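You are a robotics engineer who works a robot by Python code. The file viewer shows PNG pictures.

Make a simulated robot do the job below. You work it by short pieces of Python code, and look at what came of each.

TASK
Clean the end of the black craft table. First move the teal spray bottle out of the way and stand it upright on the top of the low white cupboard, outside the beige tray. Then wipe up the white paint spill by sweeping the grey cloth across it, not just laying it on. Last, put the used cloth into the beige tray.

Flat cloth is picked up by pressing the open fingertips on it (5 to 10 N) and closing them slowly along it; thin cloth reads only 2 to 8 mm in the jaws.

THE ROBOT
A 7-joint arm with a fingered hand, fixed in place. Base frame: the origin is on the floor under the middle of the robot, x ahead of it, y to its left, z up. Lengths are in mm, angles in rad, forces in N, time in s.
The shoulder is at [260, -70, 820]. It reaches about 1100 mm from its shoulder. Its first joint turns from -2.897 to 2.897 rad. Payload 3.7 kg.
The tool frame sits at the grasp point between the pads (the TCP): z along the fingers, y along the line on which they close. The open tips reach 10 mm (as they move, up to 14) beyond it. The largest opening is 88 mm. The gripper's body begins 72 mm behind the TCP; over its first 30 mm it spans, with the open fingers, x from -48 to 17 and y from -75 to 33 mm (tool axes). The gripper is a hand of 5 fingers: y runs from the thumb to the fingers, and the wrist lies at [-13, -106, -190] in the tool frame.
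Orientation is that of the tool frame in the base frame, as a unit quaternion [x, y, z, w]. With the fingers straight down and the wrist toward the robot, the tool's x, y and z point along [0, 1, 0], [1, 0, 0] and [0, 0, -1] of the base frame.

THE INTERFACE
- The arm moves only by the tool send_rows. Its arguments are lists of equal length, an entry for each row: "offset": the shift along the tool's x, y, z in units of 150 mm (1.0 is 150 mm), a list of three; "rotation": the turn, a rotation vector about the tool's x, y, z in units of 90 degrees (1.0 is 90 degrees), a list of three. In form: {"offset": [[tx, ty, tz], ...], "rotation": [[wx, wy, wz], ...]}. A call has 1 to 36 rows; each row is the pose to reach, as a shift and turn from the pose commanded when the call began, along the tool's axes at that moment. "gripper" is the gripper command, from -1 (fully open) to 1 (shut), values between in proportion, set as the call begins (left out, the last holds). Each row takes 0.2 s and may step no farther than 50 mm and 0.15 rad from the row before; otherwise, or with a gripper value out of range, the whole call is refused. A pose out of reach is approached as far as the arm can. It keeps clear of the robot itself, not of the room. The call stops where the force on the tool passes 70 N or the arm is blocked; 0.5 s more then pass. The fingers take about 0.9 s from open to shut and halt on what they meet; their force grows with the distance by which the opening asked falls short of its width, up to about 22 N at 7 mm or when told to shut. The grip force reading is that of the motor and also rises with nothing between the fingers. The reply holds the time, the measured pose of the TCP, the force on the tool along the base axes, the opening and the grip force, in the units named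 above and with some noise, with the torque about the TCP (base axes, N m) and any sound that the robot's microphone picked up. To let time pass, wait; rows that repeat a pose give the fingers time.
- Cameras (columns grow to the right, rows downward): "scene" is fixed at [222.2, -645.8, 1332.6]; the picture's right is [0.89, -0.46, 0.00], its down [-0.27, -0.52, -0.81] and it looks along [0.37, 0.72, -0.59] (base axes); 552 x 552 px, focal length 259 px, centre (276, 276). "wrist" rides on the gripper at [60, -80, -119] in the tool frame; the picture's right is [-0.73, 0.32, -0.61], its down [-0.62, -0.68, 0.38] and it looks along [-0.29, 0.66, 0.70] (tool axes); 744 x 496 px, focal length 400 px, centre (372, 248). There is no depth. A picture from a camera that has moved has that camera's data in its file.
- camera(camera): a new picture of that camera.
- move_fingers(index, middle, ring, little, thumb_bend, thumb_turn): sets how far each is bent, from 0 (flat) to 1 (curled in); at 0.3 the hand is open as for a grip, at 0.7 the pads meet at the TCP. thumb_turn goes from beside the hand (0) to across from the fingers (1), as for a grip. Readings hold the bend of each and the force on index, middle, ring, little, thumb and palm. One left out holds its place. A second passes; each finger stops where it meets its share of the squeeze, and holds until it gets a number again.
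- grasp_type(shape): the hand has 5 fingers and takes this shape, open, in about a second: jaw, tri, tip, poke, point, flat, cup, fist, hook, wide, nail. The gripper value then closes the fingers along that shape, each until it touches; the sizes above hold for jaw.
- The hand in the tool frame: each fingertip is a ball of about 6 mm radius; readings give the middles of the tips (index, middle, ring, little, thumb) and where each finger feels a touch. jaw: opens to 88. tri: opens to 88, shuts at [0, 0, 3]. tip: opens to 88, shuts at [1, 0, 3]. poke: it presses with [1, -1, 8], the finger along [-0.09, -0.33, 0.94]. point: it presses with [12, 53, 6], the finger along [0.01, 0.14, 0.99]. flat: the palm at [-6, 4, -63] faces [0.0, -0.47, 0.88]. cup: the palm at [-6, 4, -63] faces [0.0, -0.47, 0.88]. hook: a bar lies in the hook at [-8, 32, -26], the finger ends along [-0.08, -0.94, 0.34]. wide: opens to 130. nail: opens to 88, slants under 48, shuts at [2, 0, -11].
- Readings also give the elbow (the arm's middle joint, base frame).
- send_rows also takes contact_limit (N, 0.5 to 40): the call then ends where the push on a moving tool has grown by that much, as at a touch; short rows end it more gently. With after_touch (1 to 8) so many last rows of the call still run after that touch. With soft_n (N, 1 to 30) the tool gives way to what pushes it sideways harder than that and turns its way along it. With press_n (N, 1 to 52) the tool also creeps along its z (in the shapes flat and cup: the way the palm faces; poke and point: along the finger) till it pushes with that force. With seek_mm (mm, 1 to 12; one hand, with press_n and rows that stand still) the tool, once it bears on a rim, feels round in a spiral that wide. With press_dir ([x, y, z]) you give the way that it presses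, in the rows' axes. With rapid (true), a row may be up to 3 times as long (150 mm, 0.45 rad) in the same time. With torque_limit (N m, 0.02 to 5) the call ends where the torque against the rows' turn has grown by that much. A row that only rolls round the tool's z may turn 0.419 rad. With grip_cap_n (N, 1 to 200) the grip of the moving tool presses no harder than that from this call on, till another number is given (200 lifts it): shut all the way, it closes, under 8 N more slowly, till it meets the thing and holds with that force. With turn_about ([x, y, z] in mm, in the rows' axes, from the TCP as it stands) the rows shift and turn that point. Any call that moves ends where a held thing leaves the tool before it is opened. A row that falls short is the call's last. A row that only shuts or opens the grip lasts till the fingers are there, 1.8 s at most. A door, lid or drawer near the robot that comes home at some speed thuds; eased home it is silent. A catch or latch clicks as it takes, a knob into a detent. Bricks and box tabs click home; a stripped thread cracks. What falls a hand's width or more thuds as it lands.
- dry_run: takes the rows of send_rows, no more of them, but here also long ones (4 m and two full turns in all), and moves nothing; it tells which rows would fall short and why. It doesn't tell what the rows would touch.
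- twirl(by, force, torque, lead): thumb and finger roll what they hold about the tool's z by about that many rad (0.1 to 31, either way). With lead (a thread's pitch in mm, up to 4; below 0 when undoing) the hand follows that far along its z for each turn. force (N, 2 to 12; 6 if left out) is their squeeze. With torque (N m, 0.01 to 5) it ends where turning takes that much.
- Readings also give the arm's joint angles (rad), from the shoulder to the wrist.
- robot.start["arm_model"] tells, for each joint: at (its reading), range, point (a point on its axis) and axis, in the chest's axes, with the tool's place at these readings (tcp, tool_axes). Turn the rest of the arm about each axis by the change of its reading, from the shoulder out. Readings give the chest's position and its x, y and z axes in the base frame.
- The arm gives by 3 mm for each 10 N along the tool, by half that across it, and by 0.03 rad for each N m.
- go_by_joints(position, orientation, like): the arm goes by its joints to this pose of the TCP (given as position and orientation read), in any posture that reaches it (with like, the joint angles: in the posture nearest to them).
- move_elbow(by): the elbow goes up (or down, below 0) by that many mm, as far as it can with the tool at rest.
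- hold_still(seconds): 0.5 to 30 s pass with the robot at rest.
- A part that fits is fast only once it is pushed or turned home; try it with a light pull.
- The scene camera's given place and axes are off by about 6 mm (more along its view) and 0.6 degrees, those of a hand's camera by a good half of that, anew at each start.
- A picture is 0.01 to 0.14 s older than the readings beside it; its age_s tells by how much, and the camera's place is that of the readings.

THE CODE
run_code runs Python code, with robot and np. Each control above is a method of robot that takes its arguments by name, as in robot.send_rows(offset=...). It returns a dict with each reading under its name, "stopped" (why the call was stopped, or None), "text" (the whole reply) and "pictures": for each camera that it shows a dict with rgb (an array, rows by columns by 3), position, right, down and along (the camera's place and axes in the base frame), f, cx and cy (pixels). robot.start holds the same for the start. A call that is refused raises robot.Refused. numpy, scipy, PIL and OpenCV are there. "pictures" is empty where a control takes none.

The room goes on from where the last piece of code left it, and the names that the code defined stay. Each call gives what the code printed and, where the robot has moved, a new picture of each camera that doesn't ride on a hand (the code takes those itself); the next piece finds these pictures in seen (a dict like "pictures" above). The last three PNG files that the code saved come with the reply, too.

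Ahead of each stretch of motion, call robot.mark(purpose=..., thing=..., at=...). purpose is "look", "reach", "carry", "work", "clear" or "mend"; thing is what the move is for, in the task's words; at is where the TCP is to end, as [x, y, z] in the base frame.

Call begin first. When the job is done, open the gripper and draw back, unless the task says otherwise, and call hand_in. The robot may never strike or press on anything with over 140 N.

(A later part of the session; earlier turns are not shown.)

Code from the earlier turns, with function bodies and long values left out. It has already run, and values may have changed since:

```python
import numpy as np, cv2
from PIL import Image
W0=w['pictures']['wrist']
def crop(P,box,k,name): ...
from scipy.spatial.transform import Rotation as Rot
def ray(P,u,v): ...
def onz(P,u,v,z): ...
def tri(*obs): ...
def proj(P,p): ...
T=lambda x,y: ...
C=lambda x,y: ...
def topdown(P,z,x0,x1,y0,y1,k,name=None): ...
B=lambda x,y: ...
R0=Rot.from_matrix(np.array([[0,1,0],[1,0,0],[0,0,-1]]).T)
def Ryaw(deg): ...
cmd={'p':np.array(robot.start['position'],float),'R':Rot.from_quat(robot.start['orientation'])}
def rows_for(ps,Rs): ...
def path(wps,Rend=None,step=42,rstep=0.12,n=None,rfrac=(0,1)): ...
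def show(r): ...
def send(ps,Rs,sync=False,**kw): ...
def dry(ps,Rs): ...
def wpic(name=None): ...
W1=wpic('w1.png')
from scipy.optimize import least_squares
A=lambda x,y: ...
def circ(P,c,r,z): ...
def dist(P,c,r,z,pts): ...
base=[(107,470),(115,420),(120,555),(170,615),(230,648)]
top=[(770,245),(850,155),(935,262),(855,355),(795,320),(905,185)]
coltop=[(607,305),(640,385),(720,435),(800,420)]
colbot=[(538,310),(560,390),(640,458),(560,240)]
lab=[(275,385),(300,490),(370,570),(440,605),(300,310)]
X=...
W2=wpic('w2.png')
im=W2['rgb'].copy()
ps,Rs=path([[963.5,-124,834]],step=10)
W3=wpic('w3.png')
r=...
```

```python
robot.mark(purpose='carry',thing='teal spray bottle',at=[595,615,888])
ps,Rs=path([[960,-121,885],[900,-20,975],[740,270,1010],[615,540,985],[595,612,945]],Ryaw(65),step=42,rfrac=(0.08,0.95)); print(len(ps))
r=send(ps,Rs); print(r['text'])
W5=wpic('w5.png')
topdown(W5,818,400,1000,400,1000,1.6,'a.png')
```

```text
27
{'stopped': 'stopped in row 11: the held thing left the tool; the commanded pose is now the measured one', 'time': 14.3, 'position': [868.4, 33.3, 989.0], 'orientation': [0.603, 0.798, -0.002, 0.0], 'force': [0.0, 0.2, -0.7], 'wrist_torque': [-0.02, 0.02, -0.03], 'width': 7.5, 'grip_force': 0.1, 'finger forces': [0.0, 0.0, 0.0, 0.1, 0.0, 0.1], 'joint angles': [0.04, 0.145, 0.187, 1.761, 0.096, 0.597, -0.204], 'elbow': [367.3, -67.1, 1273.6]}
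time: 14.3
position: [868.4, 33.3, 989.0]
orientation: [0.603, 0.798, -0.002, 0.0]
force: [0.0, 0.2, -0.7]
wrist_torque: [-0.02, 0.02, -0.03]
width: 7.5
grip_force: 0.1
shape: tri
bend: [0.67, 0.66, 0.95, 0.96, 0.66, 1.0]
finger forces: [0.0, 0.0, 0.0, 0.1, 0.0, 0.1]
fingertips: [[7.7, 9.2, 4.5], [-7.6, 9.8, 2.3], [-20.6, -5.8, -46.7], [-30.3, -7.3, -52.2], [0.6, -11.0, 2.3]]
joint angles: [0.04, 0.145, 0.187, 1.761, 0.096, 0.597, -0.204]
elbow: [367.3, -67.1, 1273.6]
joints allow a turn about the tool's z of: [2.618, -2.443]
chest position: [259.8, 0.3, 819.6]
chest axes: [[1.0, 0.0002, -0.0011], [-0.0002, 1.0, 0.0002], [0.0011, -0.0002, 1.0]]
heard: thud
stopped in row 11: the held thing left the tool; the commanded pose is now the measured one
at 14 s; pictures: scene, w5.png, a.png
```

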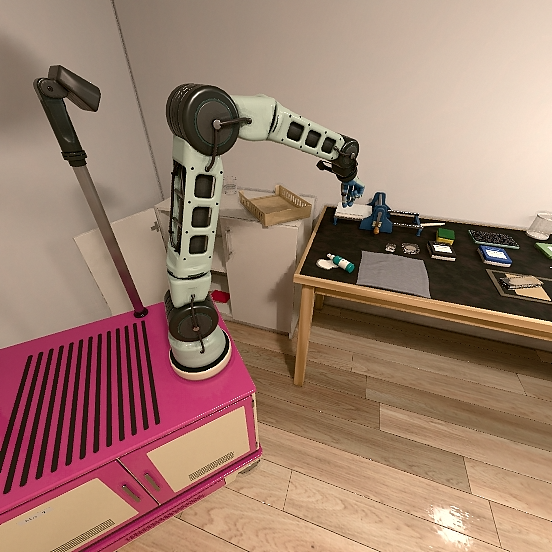

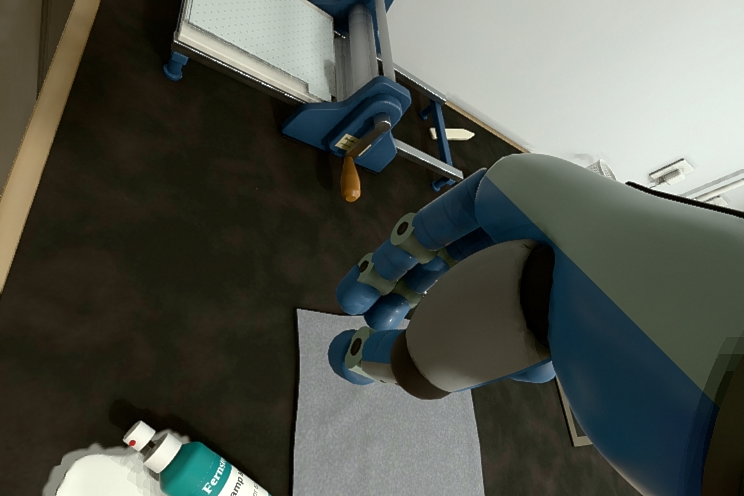

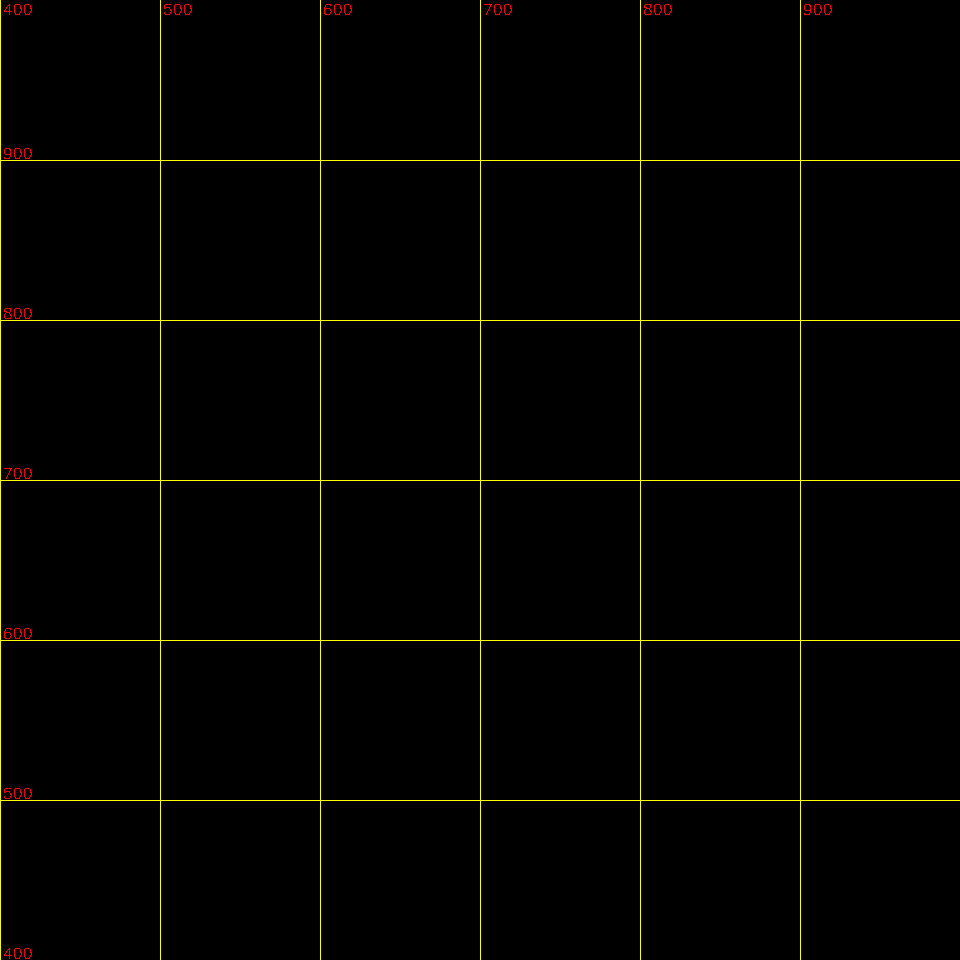

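```python
W6=wpic('w6.png')
S2=robot.camera(camera="scene")['pictures']['scene']
crop(S2,(285,225,405,305),9,'b.png')
topdown(W6,783,650,1050,-200,200,2.4,'a.png')
```

```text
at 14 s; pictures: w6.png, b.png, a.png
```

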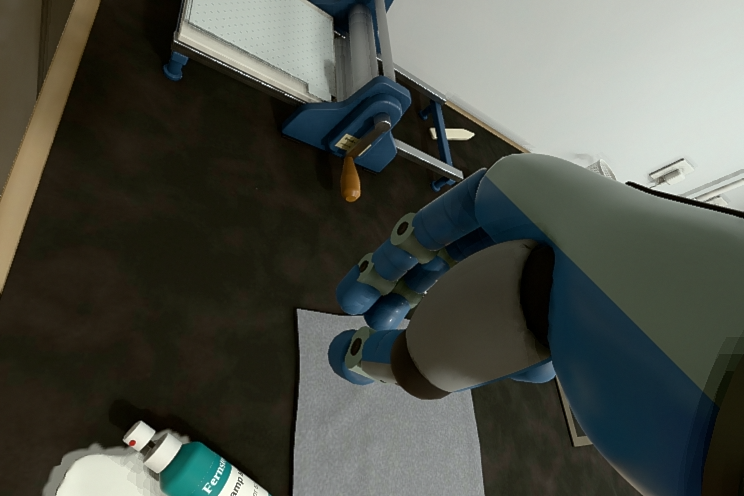

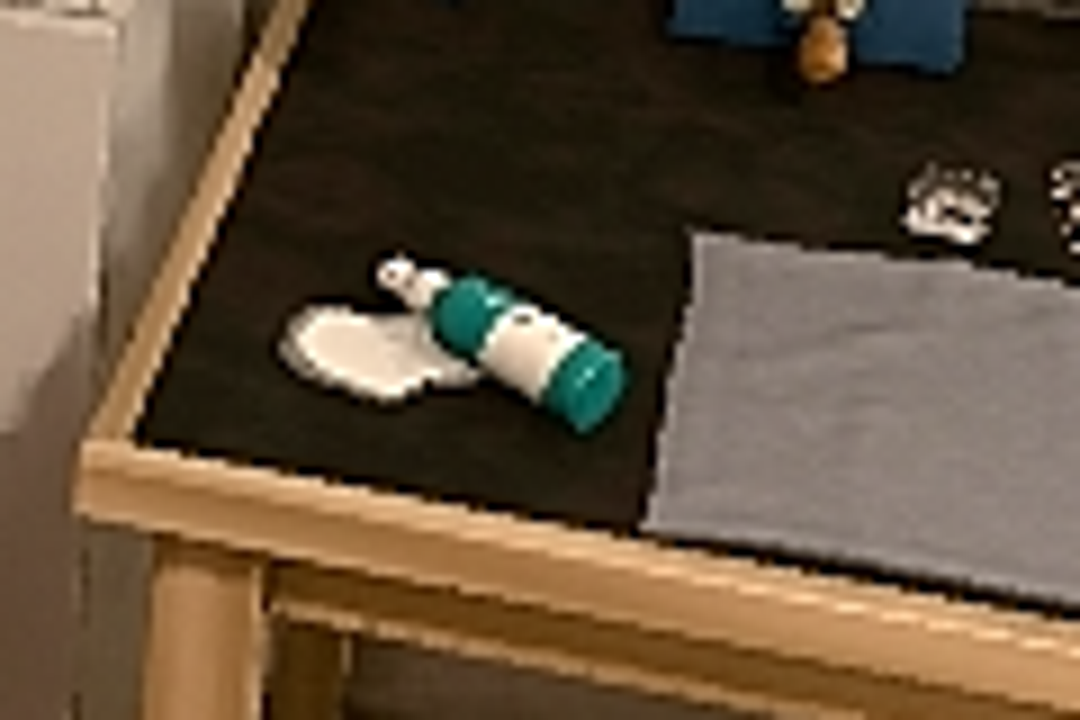

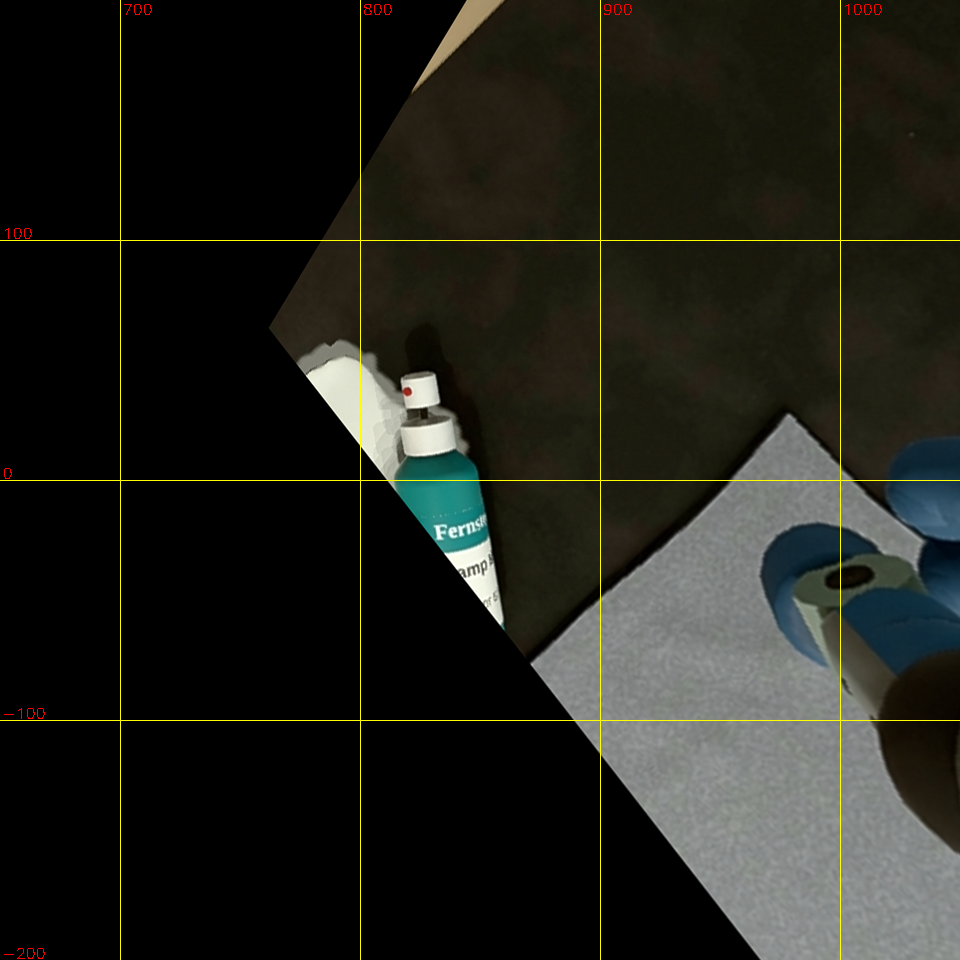

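```python
# features matched between the wrist pictures -> small bundle adjustment of the camera mount
pics=[W0,W1,W2,W3,W6]
sift=cv2.SIFT_create(contrastThreshold=0.015)
def feats(P):
    g=cv2.cvtColor(P['rgb'],cv2.COLOR_RGB2GRAY); g=cv2.resize(g,None,fx=2,fy=2,interpolation=cv2.INTER_CUBIC)
    k,d=sift.detectAndCompute(g,None); return np.array([((x.pt[0]+.5)/2,(x.pt[1]+.5)/2) for x in k]),d
F=[feats(P) for P in pics]
M=[]
for i in range(len(pics)):
    for j in range(i+1,len(pics)):
        m=cv2.BFMatcher().knnMatch(F[i][1],F[j][1],k=2); n=0
        for a,b in m:
            if a.distance<0.72*b.distance:
                u=F[i][0][a.queryIdx]; v=F[j][0][a.trainIdx]
                if np.linalg.norm(u-v)<4: continue
                p,e=tri((pics[i],*u),(pics[j],*v))
                if e[0]<4 and 700<p[2]<950 and 700<p[0]<1800: M.append((i,j,u,v,p)); n+=1
        print(i,j,n)
def corr(P,x):
    Rc=np.array([P['right'],P['down'],P['along']]).T
    Q=dict(P); Q['position']=np.array(P['position'])+Rc@x[:3]; R2=Rc@Rot.from_rotvec(x[3:6]).as_matrix()
    Q['right'],Q['down'],Q['along']=R2.T; return Q
def tri2(o1,d1,o2,d2):
    n=np.cross(d1,d2); t1=np.cross(o2-o1,d2)@n/(n@n); t2=np.cross(o2-o1,d1)@n/(n@n)
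    return (o1+t1*d1+o2+t2*d2)/2, (o2-o1)@n/np.linalg.norm(n)/((t1+t2)/2)*400
def res(x):
    Q=[corr(P,x) for P in pics]
    return np.r_[[tri2(*ray(Q[i],*u),*ray(Q[j],*v))[1] for i,j,u,v,p in M],x[:3]/2.5,x[3:]/0.006]
f=least_squares(res,np.zeros(6),loss='soft_l1',x_scale=[1,1,1,.003,.003,.003]); XC=f.x; print(XC.round(4),np.median(abs(res(np.zeros(6)))),np.median(abs(f.fun)))
for x in (np.zeros(6),XC):
    Q=[corr(P,x) for P in pics]
    print('cloth c1',tri((Q[0],432,174),(Q[1],61,231),(Q[2],37.5,163),(Q[3],37.5,113),(Q[4],297,309)))
    print('cloth c2',tri((Q[1],348,230),(Q[2],385.5,192),(Q[3],413,168.5)))
    print('cloth c3',tri((Q[1],415,480),(Q[2],476,486),(Q[3],522,488)))
    print([proj(Q[1],np.array([954.5,-109.6,952.6])+R0.apply(t)) for t in ([7.0,48.9,2.8],[-7.3,49.8,3.3],[-0.1,-50.1,1.9])])
def Rpick(yaw,th): return Ryaw(yaw)*Rot.from_euler('y',-th,degrees=True)
Rp=Rpick(9,10); print(Rp.as_matrix().T.round(2))
def Rplace(phi,th): return Rot.from_euler('z',phi-90,degrees=True)*Rot.from_euler('x',90,degrees=True)*Rpick(0,th)
print(Rplace(90,10).as_matrix().T.round(2))
dry([[833,-12,860],[833,-12,781],[833,-12,860],[830,200,980],[700,500,990],[585,590,950],[585,590,880]],[Rp,Rp,Rp,Rplace(70,10),Rplace(85,10),Rplace(90,10),Rplace(90,10)])
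```

```text
0 1 11
0 2 15
0 3 8
0 4 10
1 2 324
1 3 243
1 4 70
2 3 351
2 4 12
3 4 7
[ 8.7932e+00  2.8683e+00  7.7000e-03  4.0000e-04  1.6000e-03 -8.0000e-04] 0.8737095069507052 0.7745195550731355
cloth c1 (array([990.3,  27.4, 766.6]), [1.6, 0.5, 1.4, 1.6, 2.3])
cloth c2 (array([1156.3, -143.4,  771.2]), [0.2, 0.2, 0.1])
cloth c3 (array([ 979.2, -305.1,  775. ]), [0.3, 0.8, 0.5])
[array([380.85724206, 229.13952529]), array([402.67458882, 247.72911969]), array([297.27895704, 458.61748459])]
cloth c1 (array([991.6,  18.9, 771.6]), [1.5, 0.1, 0.9, 1.0, 1.0])
cloth c2 (array([1157.8, -152. ,  775.5]), [0.2, 0.2, 0.2])
cloth c3 (array([ 980.6, -314.2,  779.3]), [0.3, 0.8, 0.5])
[array([361.02539766, 223.00715016]), array([383.3466935 , 241.78591789]), array([266.98557584, 449.21419167])]
[[-0.15  0.97 -0.17]
 [ 0.99  0.16  0.  ]
 [ 0.03 -0.17 -0.98]]
[[ 0.    0.17  0.98]
 [ 1.    0.    0.  ]
 [ 0.    0.98 -0.17]]
every row is in reach
fingertips at the last pose, as now bent (base frame): [[594.0, 595.0, 884.0], [596.0, 591.0, 870.0], [581.0, 540.0, 865.0], [580.0, 533.0, 857.0], [577.0, 593.0, 877.0]]
at 14 s; pictures: scene
```

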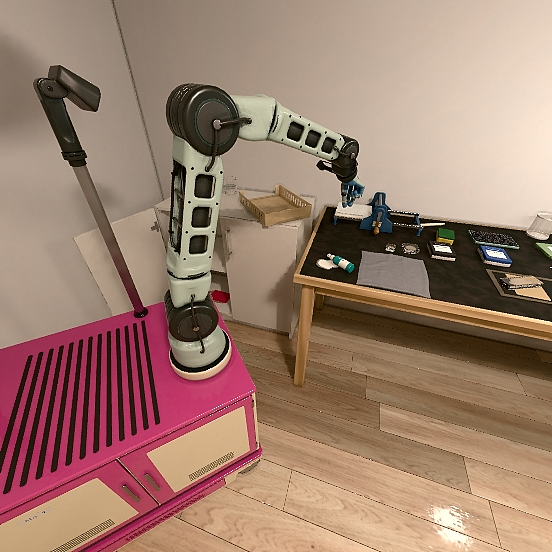

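```python
robot.mark(purpose='mend',thing='teal spray bottle',at=[833,-15,782])
r=robot.grasp_type(shape='jaw')
ps,Rs=path([[838,-2,900],[833,-12,835]],Rp,step=35); print(len(ps))
r=send(ps,Rs,gripper=-0.55); print(r['fingertips'])
W7=wpic('w7.png')
topdown(W7,783,740,940,-120,80,5,'a.png')
print(tri((W6,135,427),(W6,135,427.1)) if False else '')
```

```text
6
{'stopped': None, 'time': 17.1, 'position': [831.8, -13.2, 834.4], 'orientation': [0.646, 0.758, -0.056, 0.069], 'force': [0.4, -0.4, 0.0], 'wrist_torque': [-0.01, 0.02, -0.03], 'width': 68.7, 'grip_force': 0.1, 'finger forces': [0.0, 0.0, 0.0, 0.0, 0.1, 0.1], 'joint angles': [-0.243, 0.195, -0.124, 2.108, -0.511, 0.202, 0.379], 'elbow': [388.9, -45.3, 1268.7]}
[[5.5, 40.5, 2.7], [-9.1, 40.0, 2.6], [-23.7, 41.8, 0.1], [-35.4, 41.6, -12.4], [0.1, -41.7, 2.7]]
at 17 s; pictures: scene, w7.png, a.png
```

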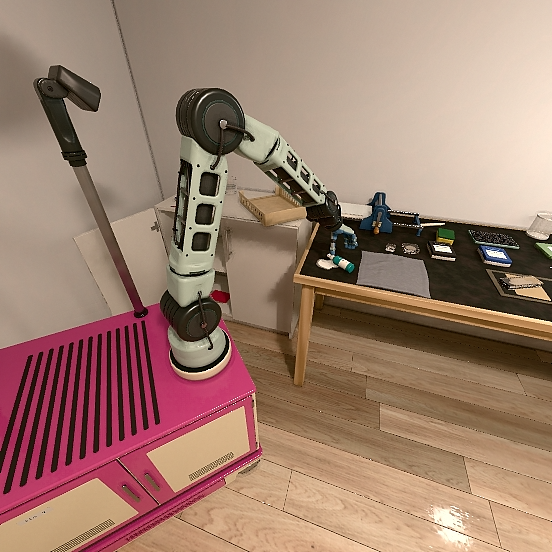

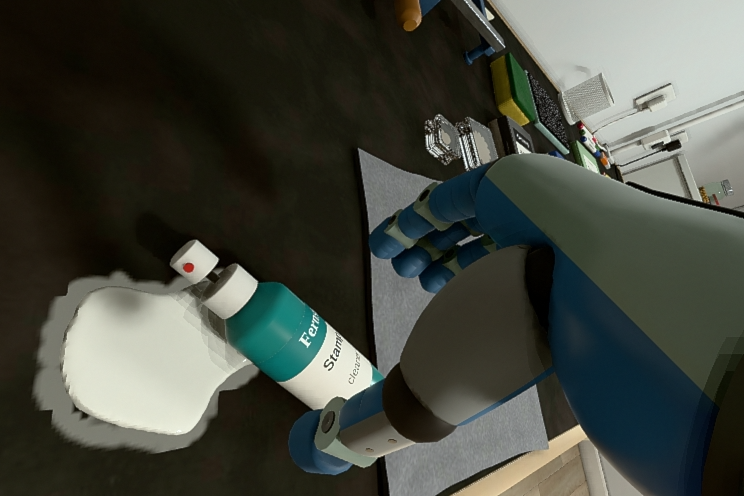

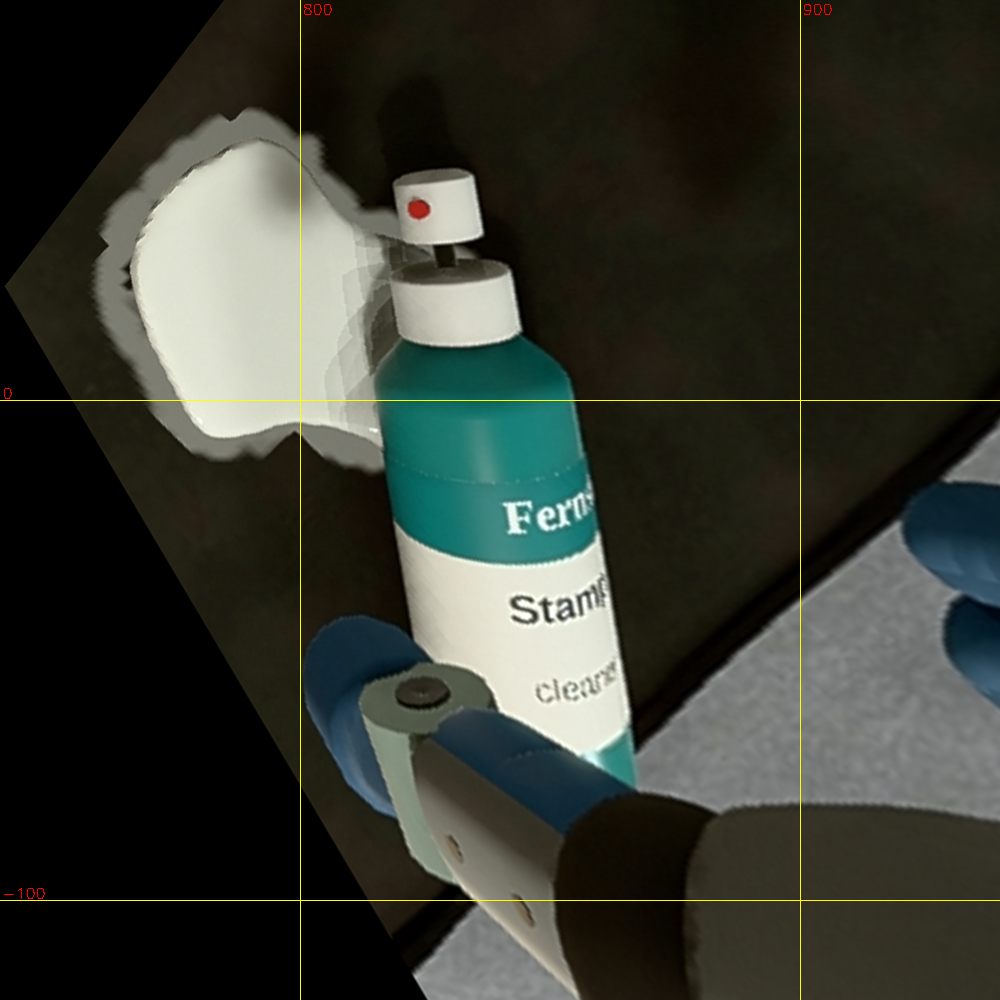

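```python
def reddot(P,u,v):
    a=P['rgb'][v-8:v+9,u-8:u+9].astype(int); m=(a[...,0]-a[...,1]>50); yy,xx=np.nonzero(m); return u-8+xx.mean()+.5,v-8+yy.mean()+.5
print(tri((W6,*reddot(W6,133,443)),(W7,*reddot(W7,189,267))))
print('cloth c1',tri((W0,432,174),(W1,61,231),(W2,37.5,163),(W3,37.5,113),(W6,297,309),(W7,358,148)))
print('cloth c3',tri((W1,415,480),(W2,476,486),(W3,522,488),(W7,549,448)))
Rp=Rpick(8.5,10)
ps,Rs=path([[836,-15.5,800],[836,-15.5,781]],Rp,step=12); print(len(ps))
r=send(ps,Rs,contact_limit=3); print(r['fingertips'])
W8=wpic('w8.png')
```

```text
(array([817.9,  38.6, 794.2]), [0.6, 0.6])
cloth c1 (array([990.1,  27.3, 767.3]), [2.1, 0.5, 1.2, 1.4, 2.3, 1.1])
cloth c3 (array([ 981.2, -309.5,  770.5]), [0.6, 0.5, 1.4, 1.3])
6
{'stopped': None, 'time': 19.7, 'position': [837.8, -15.8, 780.5], 'orientation': [0.65, 0.755, -0.055, 0.068], 'force': [0.3, 0.1, 0.2], 'wrist_torque': [0.0, 0.0, -0.03], 'width': 68.7, 'grip_force': 0.1, 'finger forces': [0.1, 0.0, 0.0, 0.1, 0.0, 0.0], 'joint angles': [-0.401, 0.295, -0.318, 2.147, -0.606, 0.063, 0.51], 'elbow': [426.9, -14.0, 1255.9]}
[[5.5, 40.5, 2.7], [-9.1, 40.0, 2.6], [-23.7, 41.8, 0.1], [-35.4, 41.6, -12.4], [0.1, -41.7, 2.7]]
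at 20 s; pictures: scene, w8.png
```

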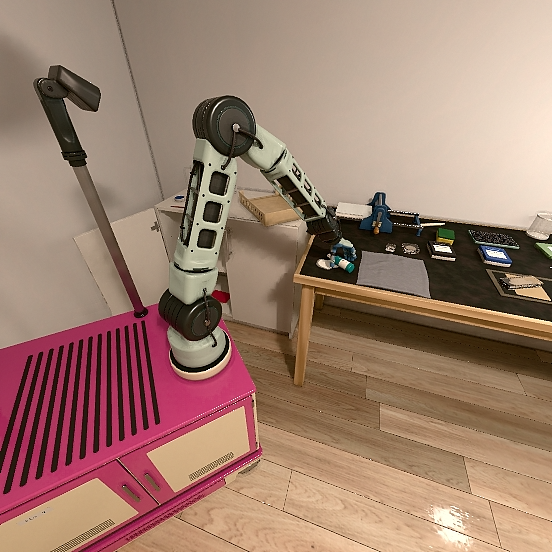

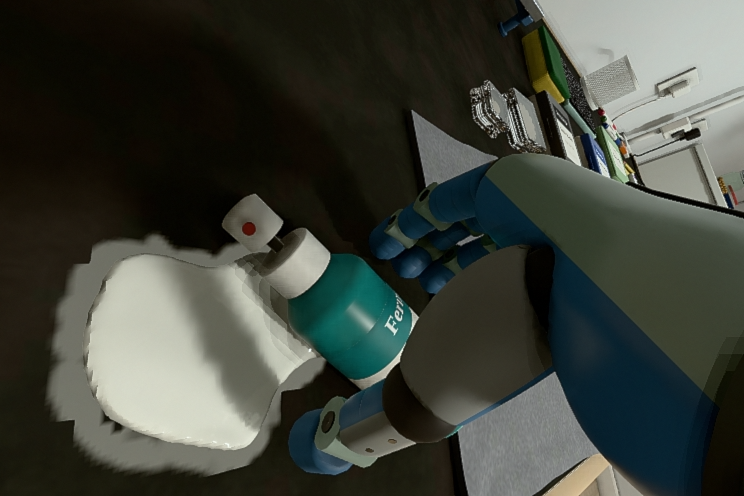

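```python
print(tri((W7,*reddot(W7,189,267)),(W8,*reddot(W8,249,229))), tri((W6,*reddot(W6,133,443)),(W7,*reddot(W7,189,267)),(W8,*reddot(W8,249,229))))
a=topdown(W7,767,740,900,-60,100,3.4); b=topdown(W8,767,740,900,-60,100,3.4)
Image.fromarray(np.hstack([a,b])).save('a.png')
def ring(P,c,ax,r):
    ax=np.array(ax,float); ax/=np.linalg.norm(ax); e1=np.cross(ax,[0.3,0.1,1] if abs(ax[2])<.9 else [1,0,0]); e1/=np.linalg.norm(e1); e2=np.cross(ax,e1)
    t=np.linspace(0,2*np.pi,120); return np.array([proj(P,np.array(c)+r*(np.cos(a)*e1+np.sin(a)*e2)) for a in t])
def drawb(P,tip,ax,box,k):
    im=np.array(Image.fromarray(P['rgb']).crop(box).resize(((box[2]-box[0])*k,(box[3]-box[1])*k),Image.BICUBIC)); ax=np.array(ax,float); ax/=np.linalg.norm(ax)
    for s_,r_ in [(0,7.1),(18,11),(30,11),(43,17.5),(69,17.5),(118,17.5)]:
        cv2.polylines(im,[((ring(P,np.array(tip)-s_*ax,ax,r_)-box[:2])*k).astype(np.int32)],True,(255,0,0),1)
    return im
ax=[-.148,.989,0]
Image.fromarray(np.hstack([drawb(W7,[825,45,786],ax,(150,180,430,440),2),drawb(W8,[825,45,786],ax,(180,160,460,420),2)])).save('b.png')
```

```text
(array([824.2,  38.1, 781.8]), [0.0, 0.0]) (array([818.8,  38.5, 790.4]), [1.0, 1.0, 0.9])
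at 20 s; pictures: a.png, b.png
```

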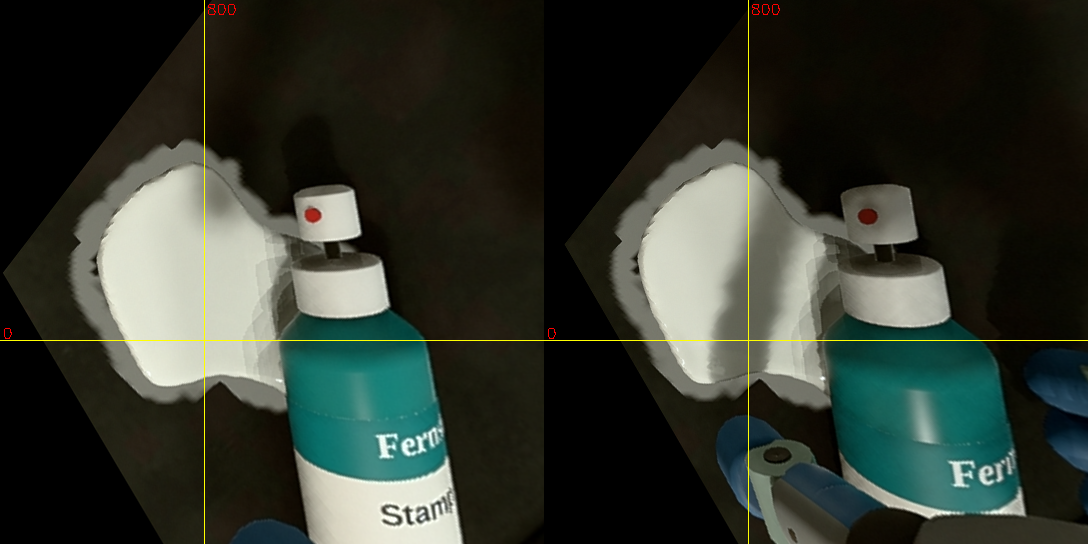

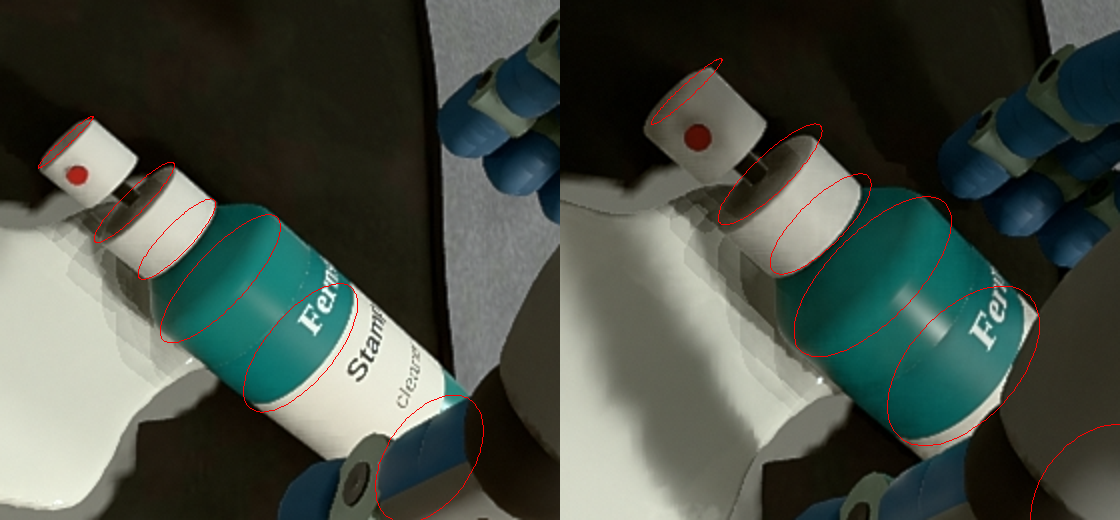

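```python
r=send([[835,-16,779.5],[834.5,-16,778]],[Rp,Rp],contact_limit=2)
r=send([cmd['p']]*3,[cmd['R']]*3,gripper=1,grip_cap_n=200); print(r['text'])
W9=wpic('w9.png')
```

```text
{'stopped': None, 'time': 20.4, 'position': [834.7, -15.7, 778.2], 'orientation': [0.649, 0.755, -0.056, 0.069], 'force': [-0.1, -0.2, 0.3], 'wrist_torque': [0.04, 0.02, -0.03], 'width': 68.7, 'grip_force': 0.1, 'finger forces': [0.1, 0.0, 0.1, 0.0, 0.0, 0.0], 'joint angles': [-0.421, 0.297, -0.339, 2.155, -0.607, 0.054, 0.515], 'elbow': [424.1, -10.3, 1255.6]}
{'stopped': None, 'time': 23.0, 'position': [834.8, -15.9, 778.1], 'orientation': [0.65, 0.755, -0.056, 0.069], 'force': [0.5, -0.7, -0.5], 'wrist_torque': [-0.01, -0.02, -0.03], 'width': 24.0, 'grip_force': 22.6, 'finger forces': [11.5, 6.0, 2.9, 0.1, 20.5, 0.1], 'joint angles': [-0.419, 0.297, -0.339, 2.155, -0.609, 0.054, 0.515], 'elbow': [424.1, -10.3, 1255.6]}
time: 23.0
position: [834.8, -15.9, 778.1]
orientation: [0.65, 0.755, -0.056, 0.069]
force: [0.5, -0.7, -0.5]
mean force: [0.1, -0.01, 0.15]
wrist_torque: [-0.01, -0.02, -0.03]
width: 24.0
grip_force: 22.6
shape: jaw
bend: [0.59, 0.59, 0.6, 0.64, 0.55, 1.0]
finger forces: [11.5, 6.0, 2.9, 0.1, 20.5, 0.1]
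fingertips: [[4.7, 18.7, 2.7], [-9.9, 19.8, 3.2], [-23.5, 16.8, 0.1], [-36.5, 14.7, -10.4], [1.3, -22.3, 2.1]]
touch: [[4.2, 16.1, 2.5], [-8.3, 15.2, 2.9], [-22.4, 13.7, 1.2], -, [1.0, -19.3, 2.0]]
joint angles: [-0.419, 0.297, -0.339, 2.155, -0.609, 0.054, 0.515]
elbow: [424.1, -10.3, 1255.6]
joints allow a turn about the tool's z of: [3.84, 0.0]
chest position: [259.8, 0.3, 819.6]
chest axes: [[1.0, 0.0, -0.0011], [0.0, 1.0, 0.0001], [0.0011, -0.0001, 1.0]]
at 23 s; pictures: scene, w9.png
```

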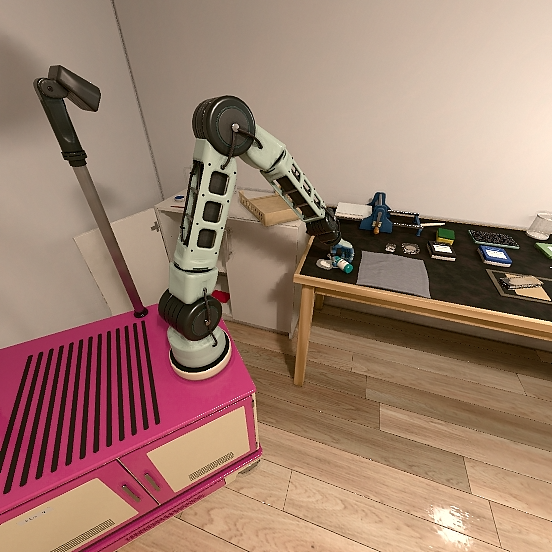

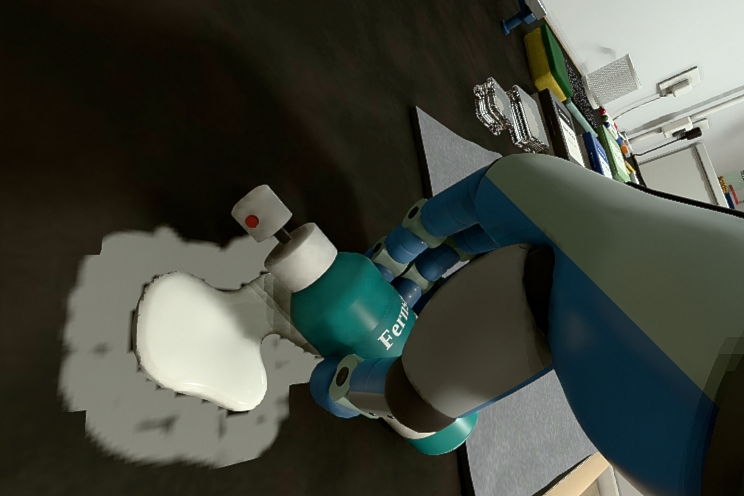

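```python
robot.mark(purpose='carry',thing='teal spray bottle',at=[590,590,878])
ps,Rs=path([[840,-12,825]],Rp,step=12); print(len(ps))
r=send(ps,Rs); print(r['text'])
W10=wpic('w10.png')
```

```text
5
{'stopped': None, 'time': 24.4, 'position': [840.8, -14.7, 825.0], 'orientation': [0.649, 0.755, -0.056, 0.069], 'force': [0.4, 0.0, -1.4], 'wrist_torque': [0.01, 0.0, -0.02], 'width': 23.8, 'grip_force': 21.9, 'finger forces': [11.2, 6.4, 3.8, 0.0, 21.3, 0.0], 'joint angles': [-0.267, 0.225, -0.154, 2.098, -0.532, 0.185, 0.41], 'elbow': [403.2, -36.4, 1266.0]}
time: 24.4
position: [840.8, -14.7, 825.0]
orientation: [0.649, 0.755, -0.056, 0.069]
force: [0.4, 0.0, -1.4]
wrist_torque: [0.01, 0.0, -0.02]
width: 23.8
grip_force: 21.9
shape: jaw
bend: [0.59, 0.59, 0.59, 0.64, 0.55, 1.0]
finger forces: [11.2, 6.4, 3.8, 0.0, 21.3, 0.0]
fingertips: [[5.2, 17.9, 2.3], [-9.9, 19.8, 3.2], [-23.2, 18.5, 0.5], [-36.5, 14.7, -10.4], [0.1, -22.2, 2.4]]
touch: [[5.2, 14.8, 2.5], [-10.0, 15.0, 3.2], [-22.9, 13.6, 0.8], -, [-0.8, -19.0, 1.5]]
joint angles: [-0.267, 0.225, -0.154, 2.098, -0.532, 0.185, 0.41]
elbow: [403.2, -36.4, 1266.0]
joints allow a turn about the tool's z of: [3.665, 0.0]
chest position: [259.8, 0.3, 819.6]
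chest axes: [[1.0, 0.0, -0.0011], [0.0, 1.0, 0.0002], [0.0011, -0.0002, 1.0]]
at 24 s; pictures: scene, w10.png
```

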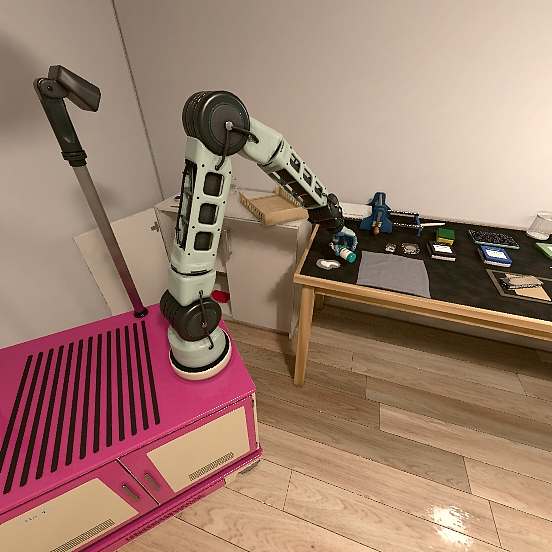

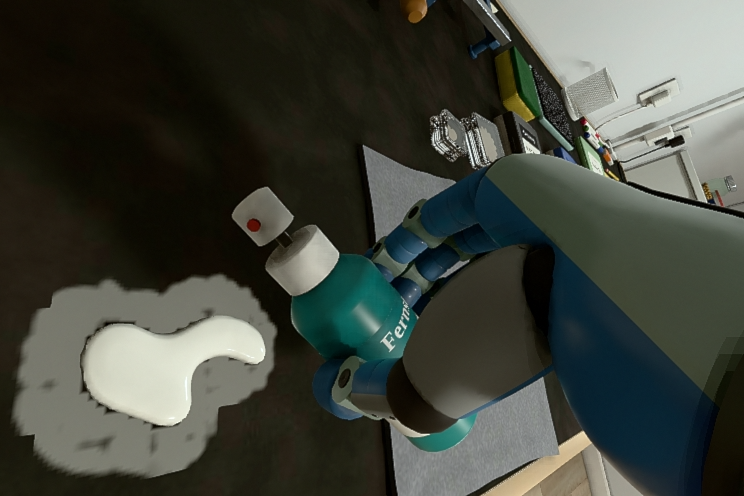

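```python
box=(215,170,495,470)
crop(W10,box,4,'a.png')
crop(W9,box,4,'b.png')
```

```text
at 24 s; pictures: a.png, b.png
```

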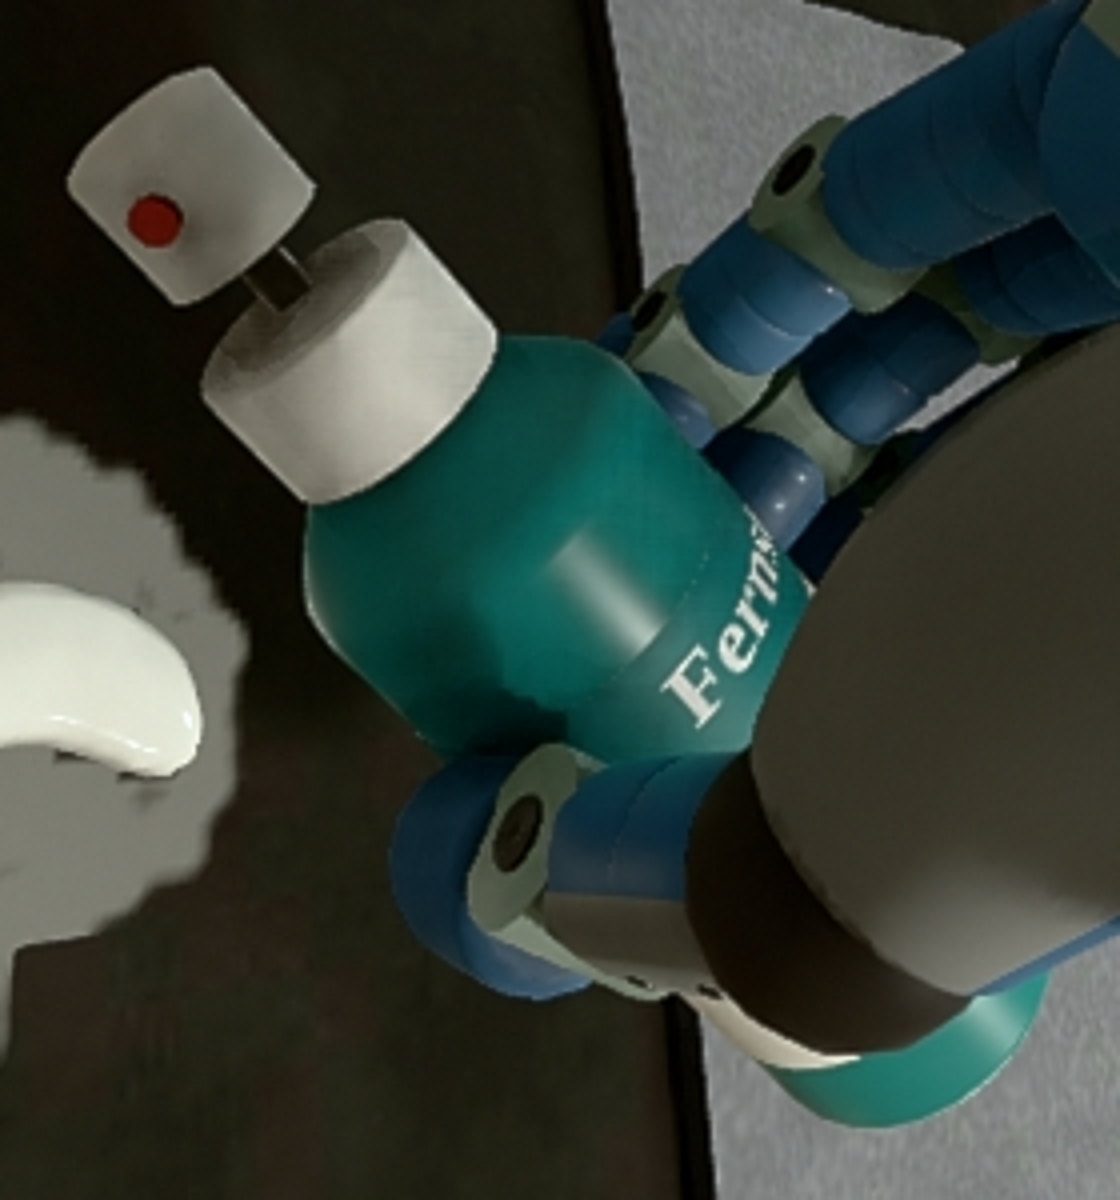

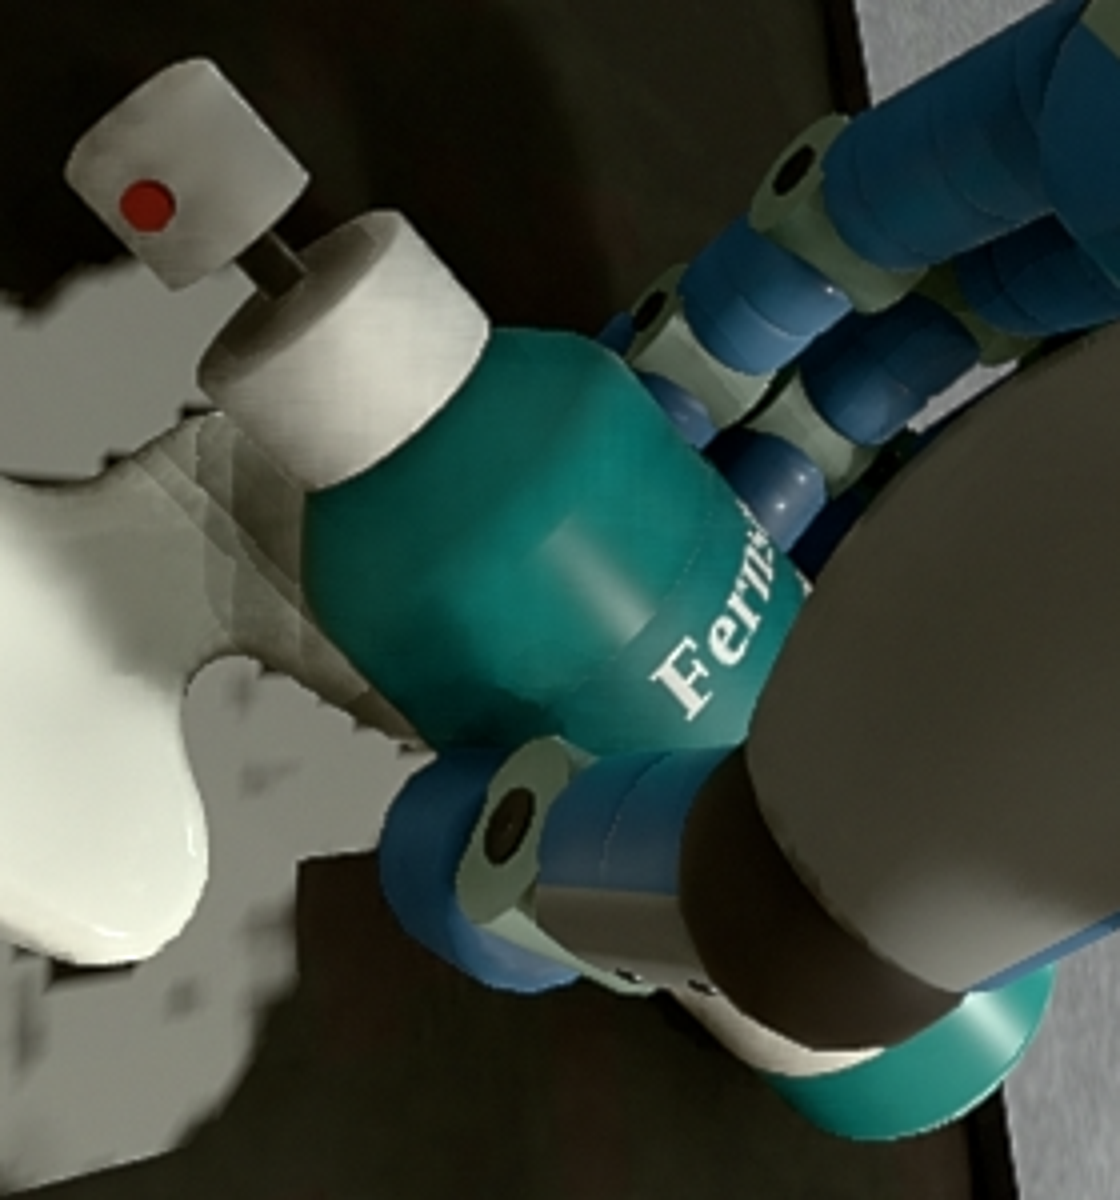

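```python
def toolcam(P,r):
    R=Rot.from_quat(r['orientation']); Q=dict(P); Q['position']=R.inv().apply(np.array(P['position'])-r['position'])
    for k in ('right','down','along'): Q[k]=R.inv().apply(P[k])
    return Q
TC=toolcam(W10,r); print(TC['position'],TC['along'])
def ring(P,c,ax,r,n=400):
    ax=np.array(ax,float); ax/=np.linalg.norm(ax); e1=np.cross(ax,[0.3,0.1,1] if abs(ax[2])<.9 else [1,0,0]); e1/=np.linalg.norm(e1); e2=np.cross(ax,e1)
    t=np.linspace(0,2*np.pi,n); q=np.array(c)+r*(np.outer(np.cos(t),e1)+np.outer(np.sin(t),e2))-P['position']; z=q@P['along']
    return np.c_[P['cx']+P['f']*(q@P['right'])/z,P['cy']+P['f']*(q@P['down'])/z]
def pd(Q,p):
    a=Q[:-1];b=Q[1:];t=np.clip(((p-a)*(b-a)).sum(1)/((b-a)**2).sum(1),0,1); return np.linalg.norm(a+t[:,None]*(b-a)-p,axis=1).min()
def fitb(obs,x0):
    def res(x):
        ax=np.array([1,x[3],x[4]]); ax/=np.linalg.norm(ax); o=[]
        for s_,r_,pts in obs:
            Q=ring(TC,x[:3]-s_*ax,ax,r_); o+=[pd(Q,np.array(box[:2])+np.array(p)/4) for p in pts]
        return o
    f=least_squares(res,x0,x_scale=[1,1,1,.02,.02]); ax=np.array([1,f.x[3],f.x[4]]); ax/=np.linalg.norm(ax)
    print(f.x[:3].round(1),ax.round(3),'base',(f.x[:3]-120*ax).round(1),'rms',np.sqrt(np.mean(f.fun**2)).round(2)); return f.x[:3],ax
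o10=[(0.5,7.1,[(68,183),(110,118),(165,76),(205,67)]),(18,11,[(202,385),(225,330),(330,245),(395,220),(260,378),(340,322),(395,255)]),(30,11,[(315,503),(380,482),(450,425),(497,345)]),(119,17.5,[(860,1128),(930,1118),(1000,1070),(1043,1000)])]
o9=[(0.5,7.1,[(65,168),(110,105),(160,68),(200,58)]),(18,11,[(198,375),(222,322),(325,232),(385,209),(255,365),(335,308),(388,240)]),(30,11,[(315,491),(375,470),(445,410),(490,333)]),(119,17.5,[(870,1139),(940,1125),(1010,1072),(1049,1000)])]
t9,a9=fitb(o9,[60,0,-10,0,-.17]); t10,a10=fitb(o10,[60,0,-10,0,-.17])
Image.fromarray(drawb(TC,t10,a10,box,3)).save('a.png')
print('in base frame at W9', Rot.from_quat([0.65,0.755,-0.056,0.069]).apply([t9,t9-120*a9])+[834.8,-15.9,778.1])
```

```text
[  59.7368253   -79.24026391 -119.35892207] [-0.28967419  0.65718397  0.69587234]
[ 61.3  -2.9 -19.8] [ 0.972  0.025 -0.233] base [-55.3  -5.9   8.2] rms 1.91
[ 60.4  -3.5 -20.4] [ 0.969  0.008 -0.249] base [-55.8  -4.5   9.5] rms 2.05
in base frame at W9 [[822.36783574  46.83030207 786.72073922]
 [837.24622425 -72.04130579 779.77996122]]
at 24 s; pictures: a.png
```

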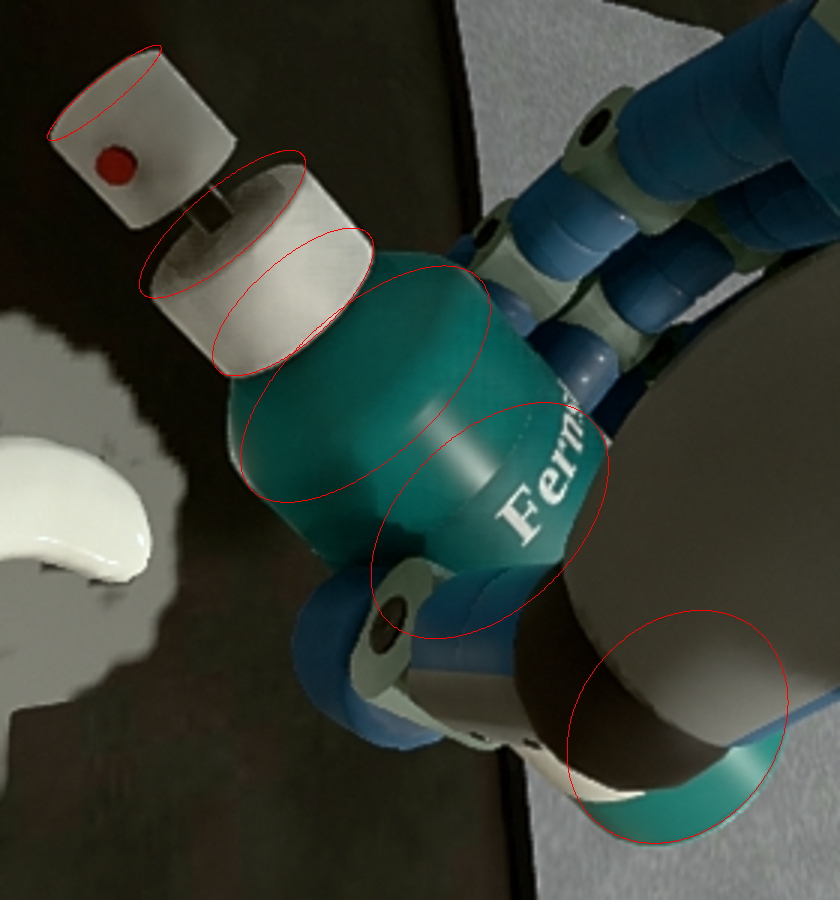

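```python
RP=Rplace(88,12.4)
ps,Rs=path([[845,70,895],[810,250,980],[695,465,990],[600,580,955]],RP,step=28,rstep=0.08,rfrac=(0.05,0.92)); print(len(ps))
off,rot=rows_for(ps,Rs); d=robot.dry_run(offset=off,rotation=rot); print(d['text'])
if 'every row is in reach' in d['text'] and len(ps)<=36:
    r=send(ps,Rs); print(r['text'])
    W11=wpic('w11.png')
    topdown(W11,818,400,1000,400,1000,1.6,'a.png')
```

```text
31
every row is in reach
fingertips at the last pose, as now bent (base frame): [[619.0, 583.0, 957.0], [620.0, 580.0, 942.0], [619.0, 575.0, 930.0], [615.0, 562.0, 920.0], [579.0, 583.0, 952.0]]
{'stopped': None, 'time': 31.8, 'position': [600.6, 579.7, 952.5], 'orientation': [0.56, 0.541, 0.454, -0.432], 'force': [-0.3, 0.5, -0.8], 'wrist_torque': [0.01, 0.03, -0.03], 'width': 23.4, 'grip_force': 22.2, 'finger forces': [11.0, 6.3, 2.9, 0.0, 20.6, 0.1], 'joint angles': [-0.274, 0.593, 1.103, 2.016, 0.593, -0.895, 0.532], 'elbow': [513.4, 40.1, 1196.7]}
time: 31.8
position: [600.6, 579.7, 952.5]
orientation: [0.56, 0.541, 0.454, -0.432]
force: [-0.3, 0.5, -0.8]
wrist_torque: [0.01, 0.03, -0.03]
width: 23.4
grip_force: 22.2
shape: jaw
bend: [0.59, 0.59, 0.6, 0.64, 0.55, 1.0]
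finger forces: [11.0, 6.3, 2.9, 0.0, 20.6, 0.1]
fingertips: [[5.2, 17.9, 2.3], [-9.4, 19.3, 3.1], [-23.3, 18.3, -0.5], [-36.5, 14.7, -10.4], [0.1, -22.2, 2.4]]
touch: [[5.1, 14.8, 3.2], [-8.8, 15.5, 3.4], [-22.2, 14.0, 1.4], -, [0.1, -18.3, 2.4]]
joint angles: [-0.274, 0.593, 1.103, 2.016, 0.593, -0.895, 0.532]
elbow: [513.4, 40.1, 1196.7]
joints allow a turn about the tool's z of: [5.061, -6.283]
chest position: [261.6, 0.8, 819.2]
chest axes: [[1.0, 0.0, -0.0011], [0.0, 1.0, -0.0005], [0.0011, 0.0005, 1.0]]
at 32 s; pictures: scene, w11.png, a.png
```

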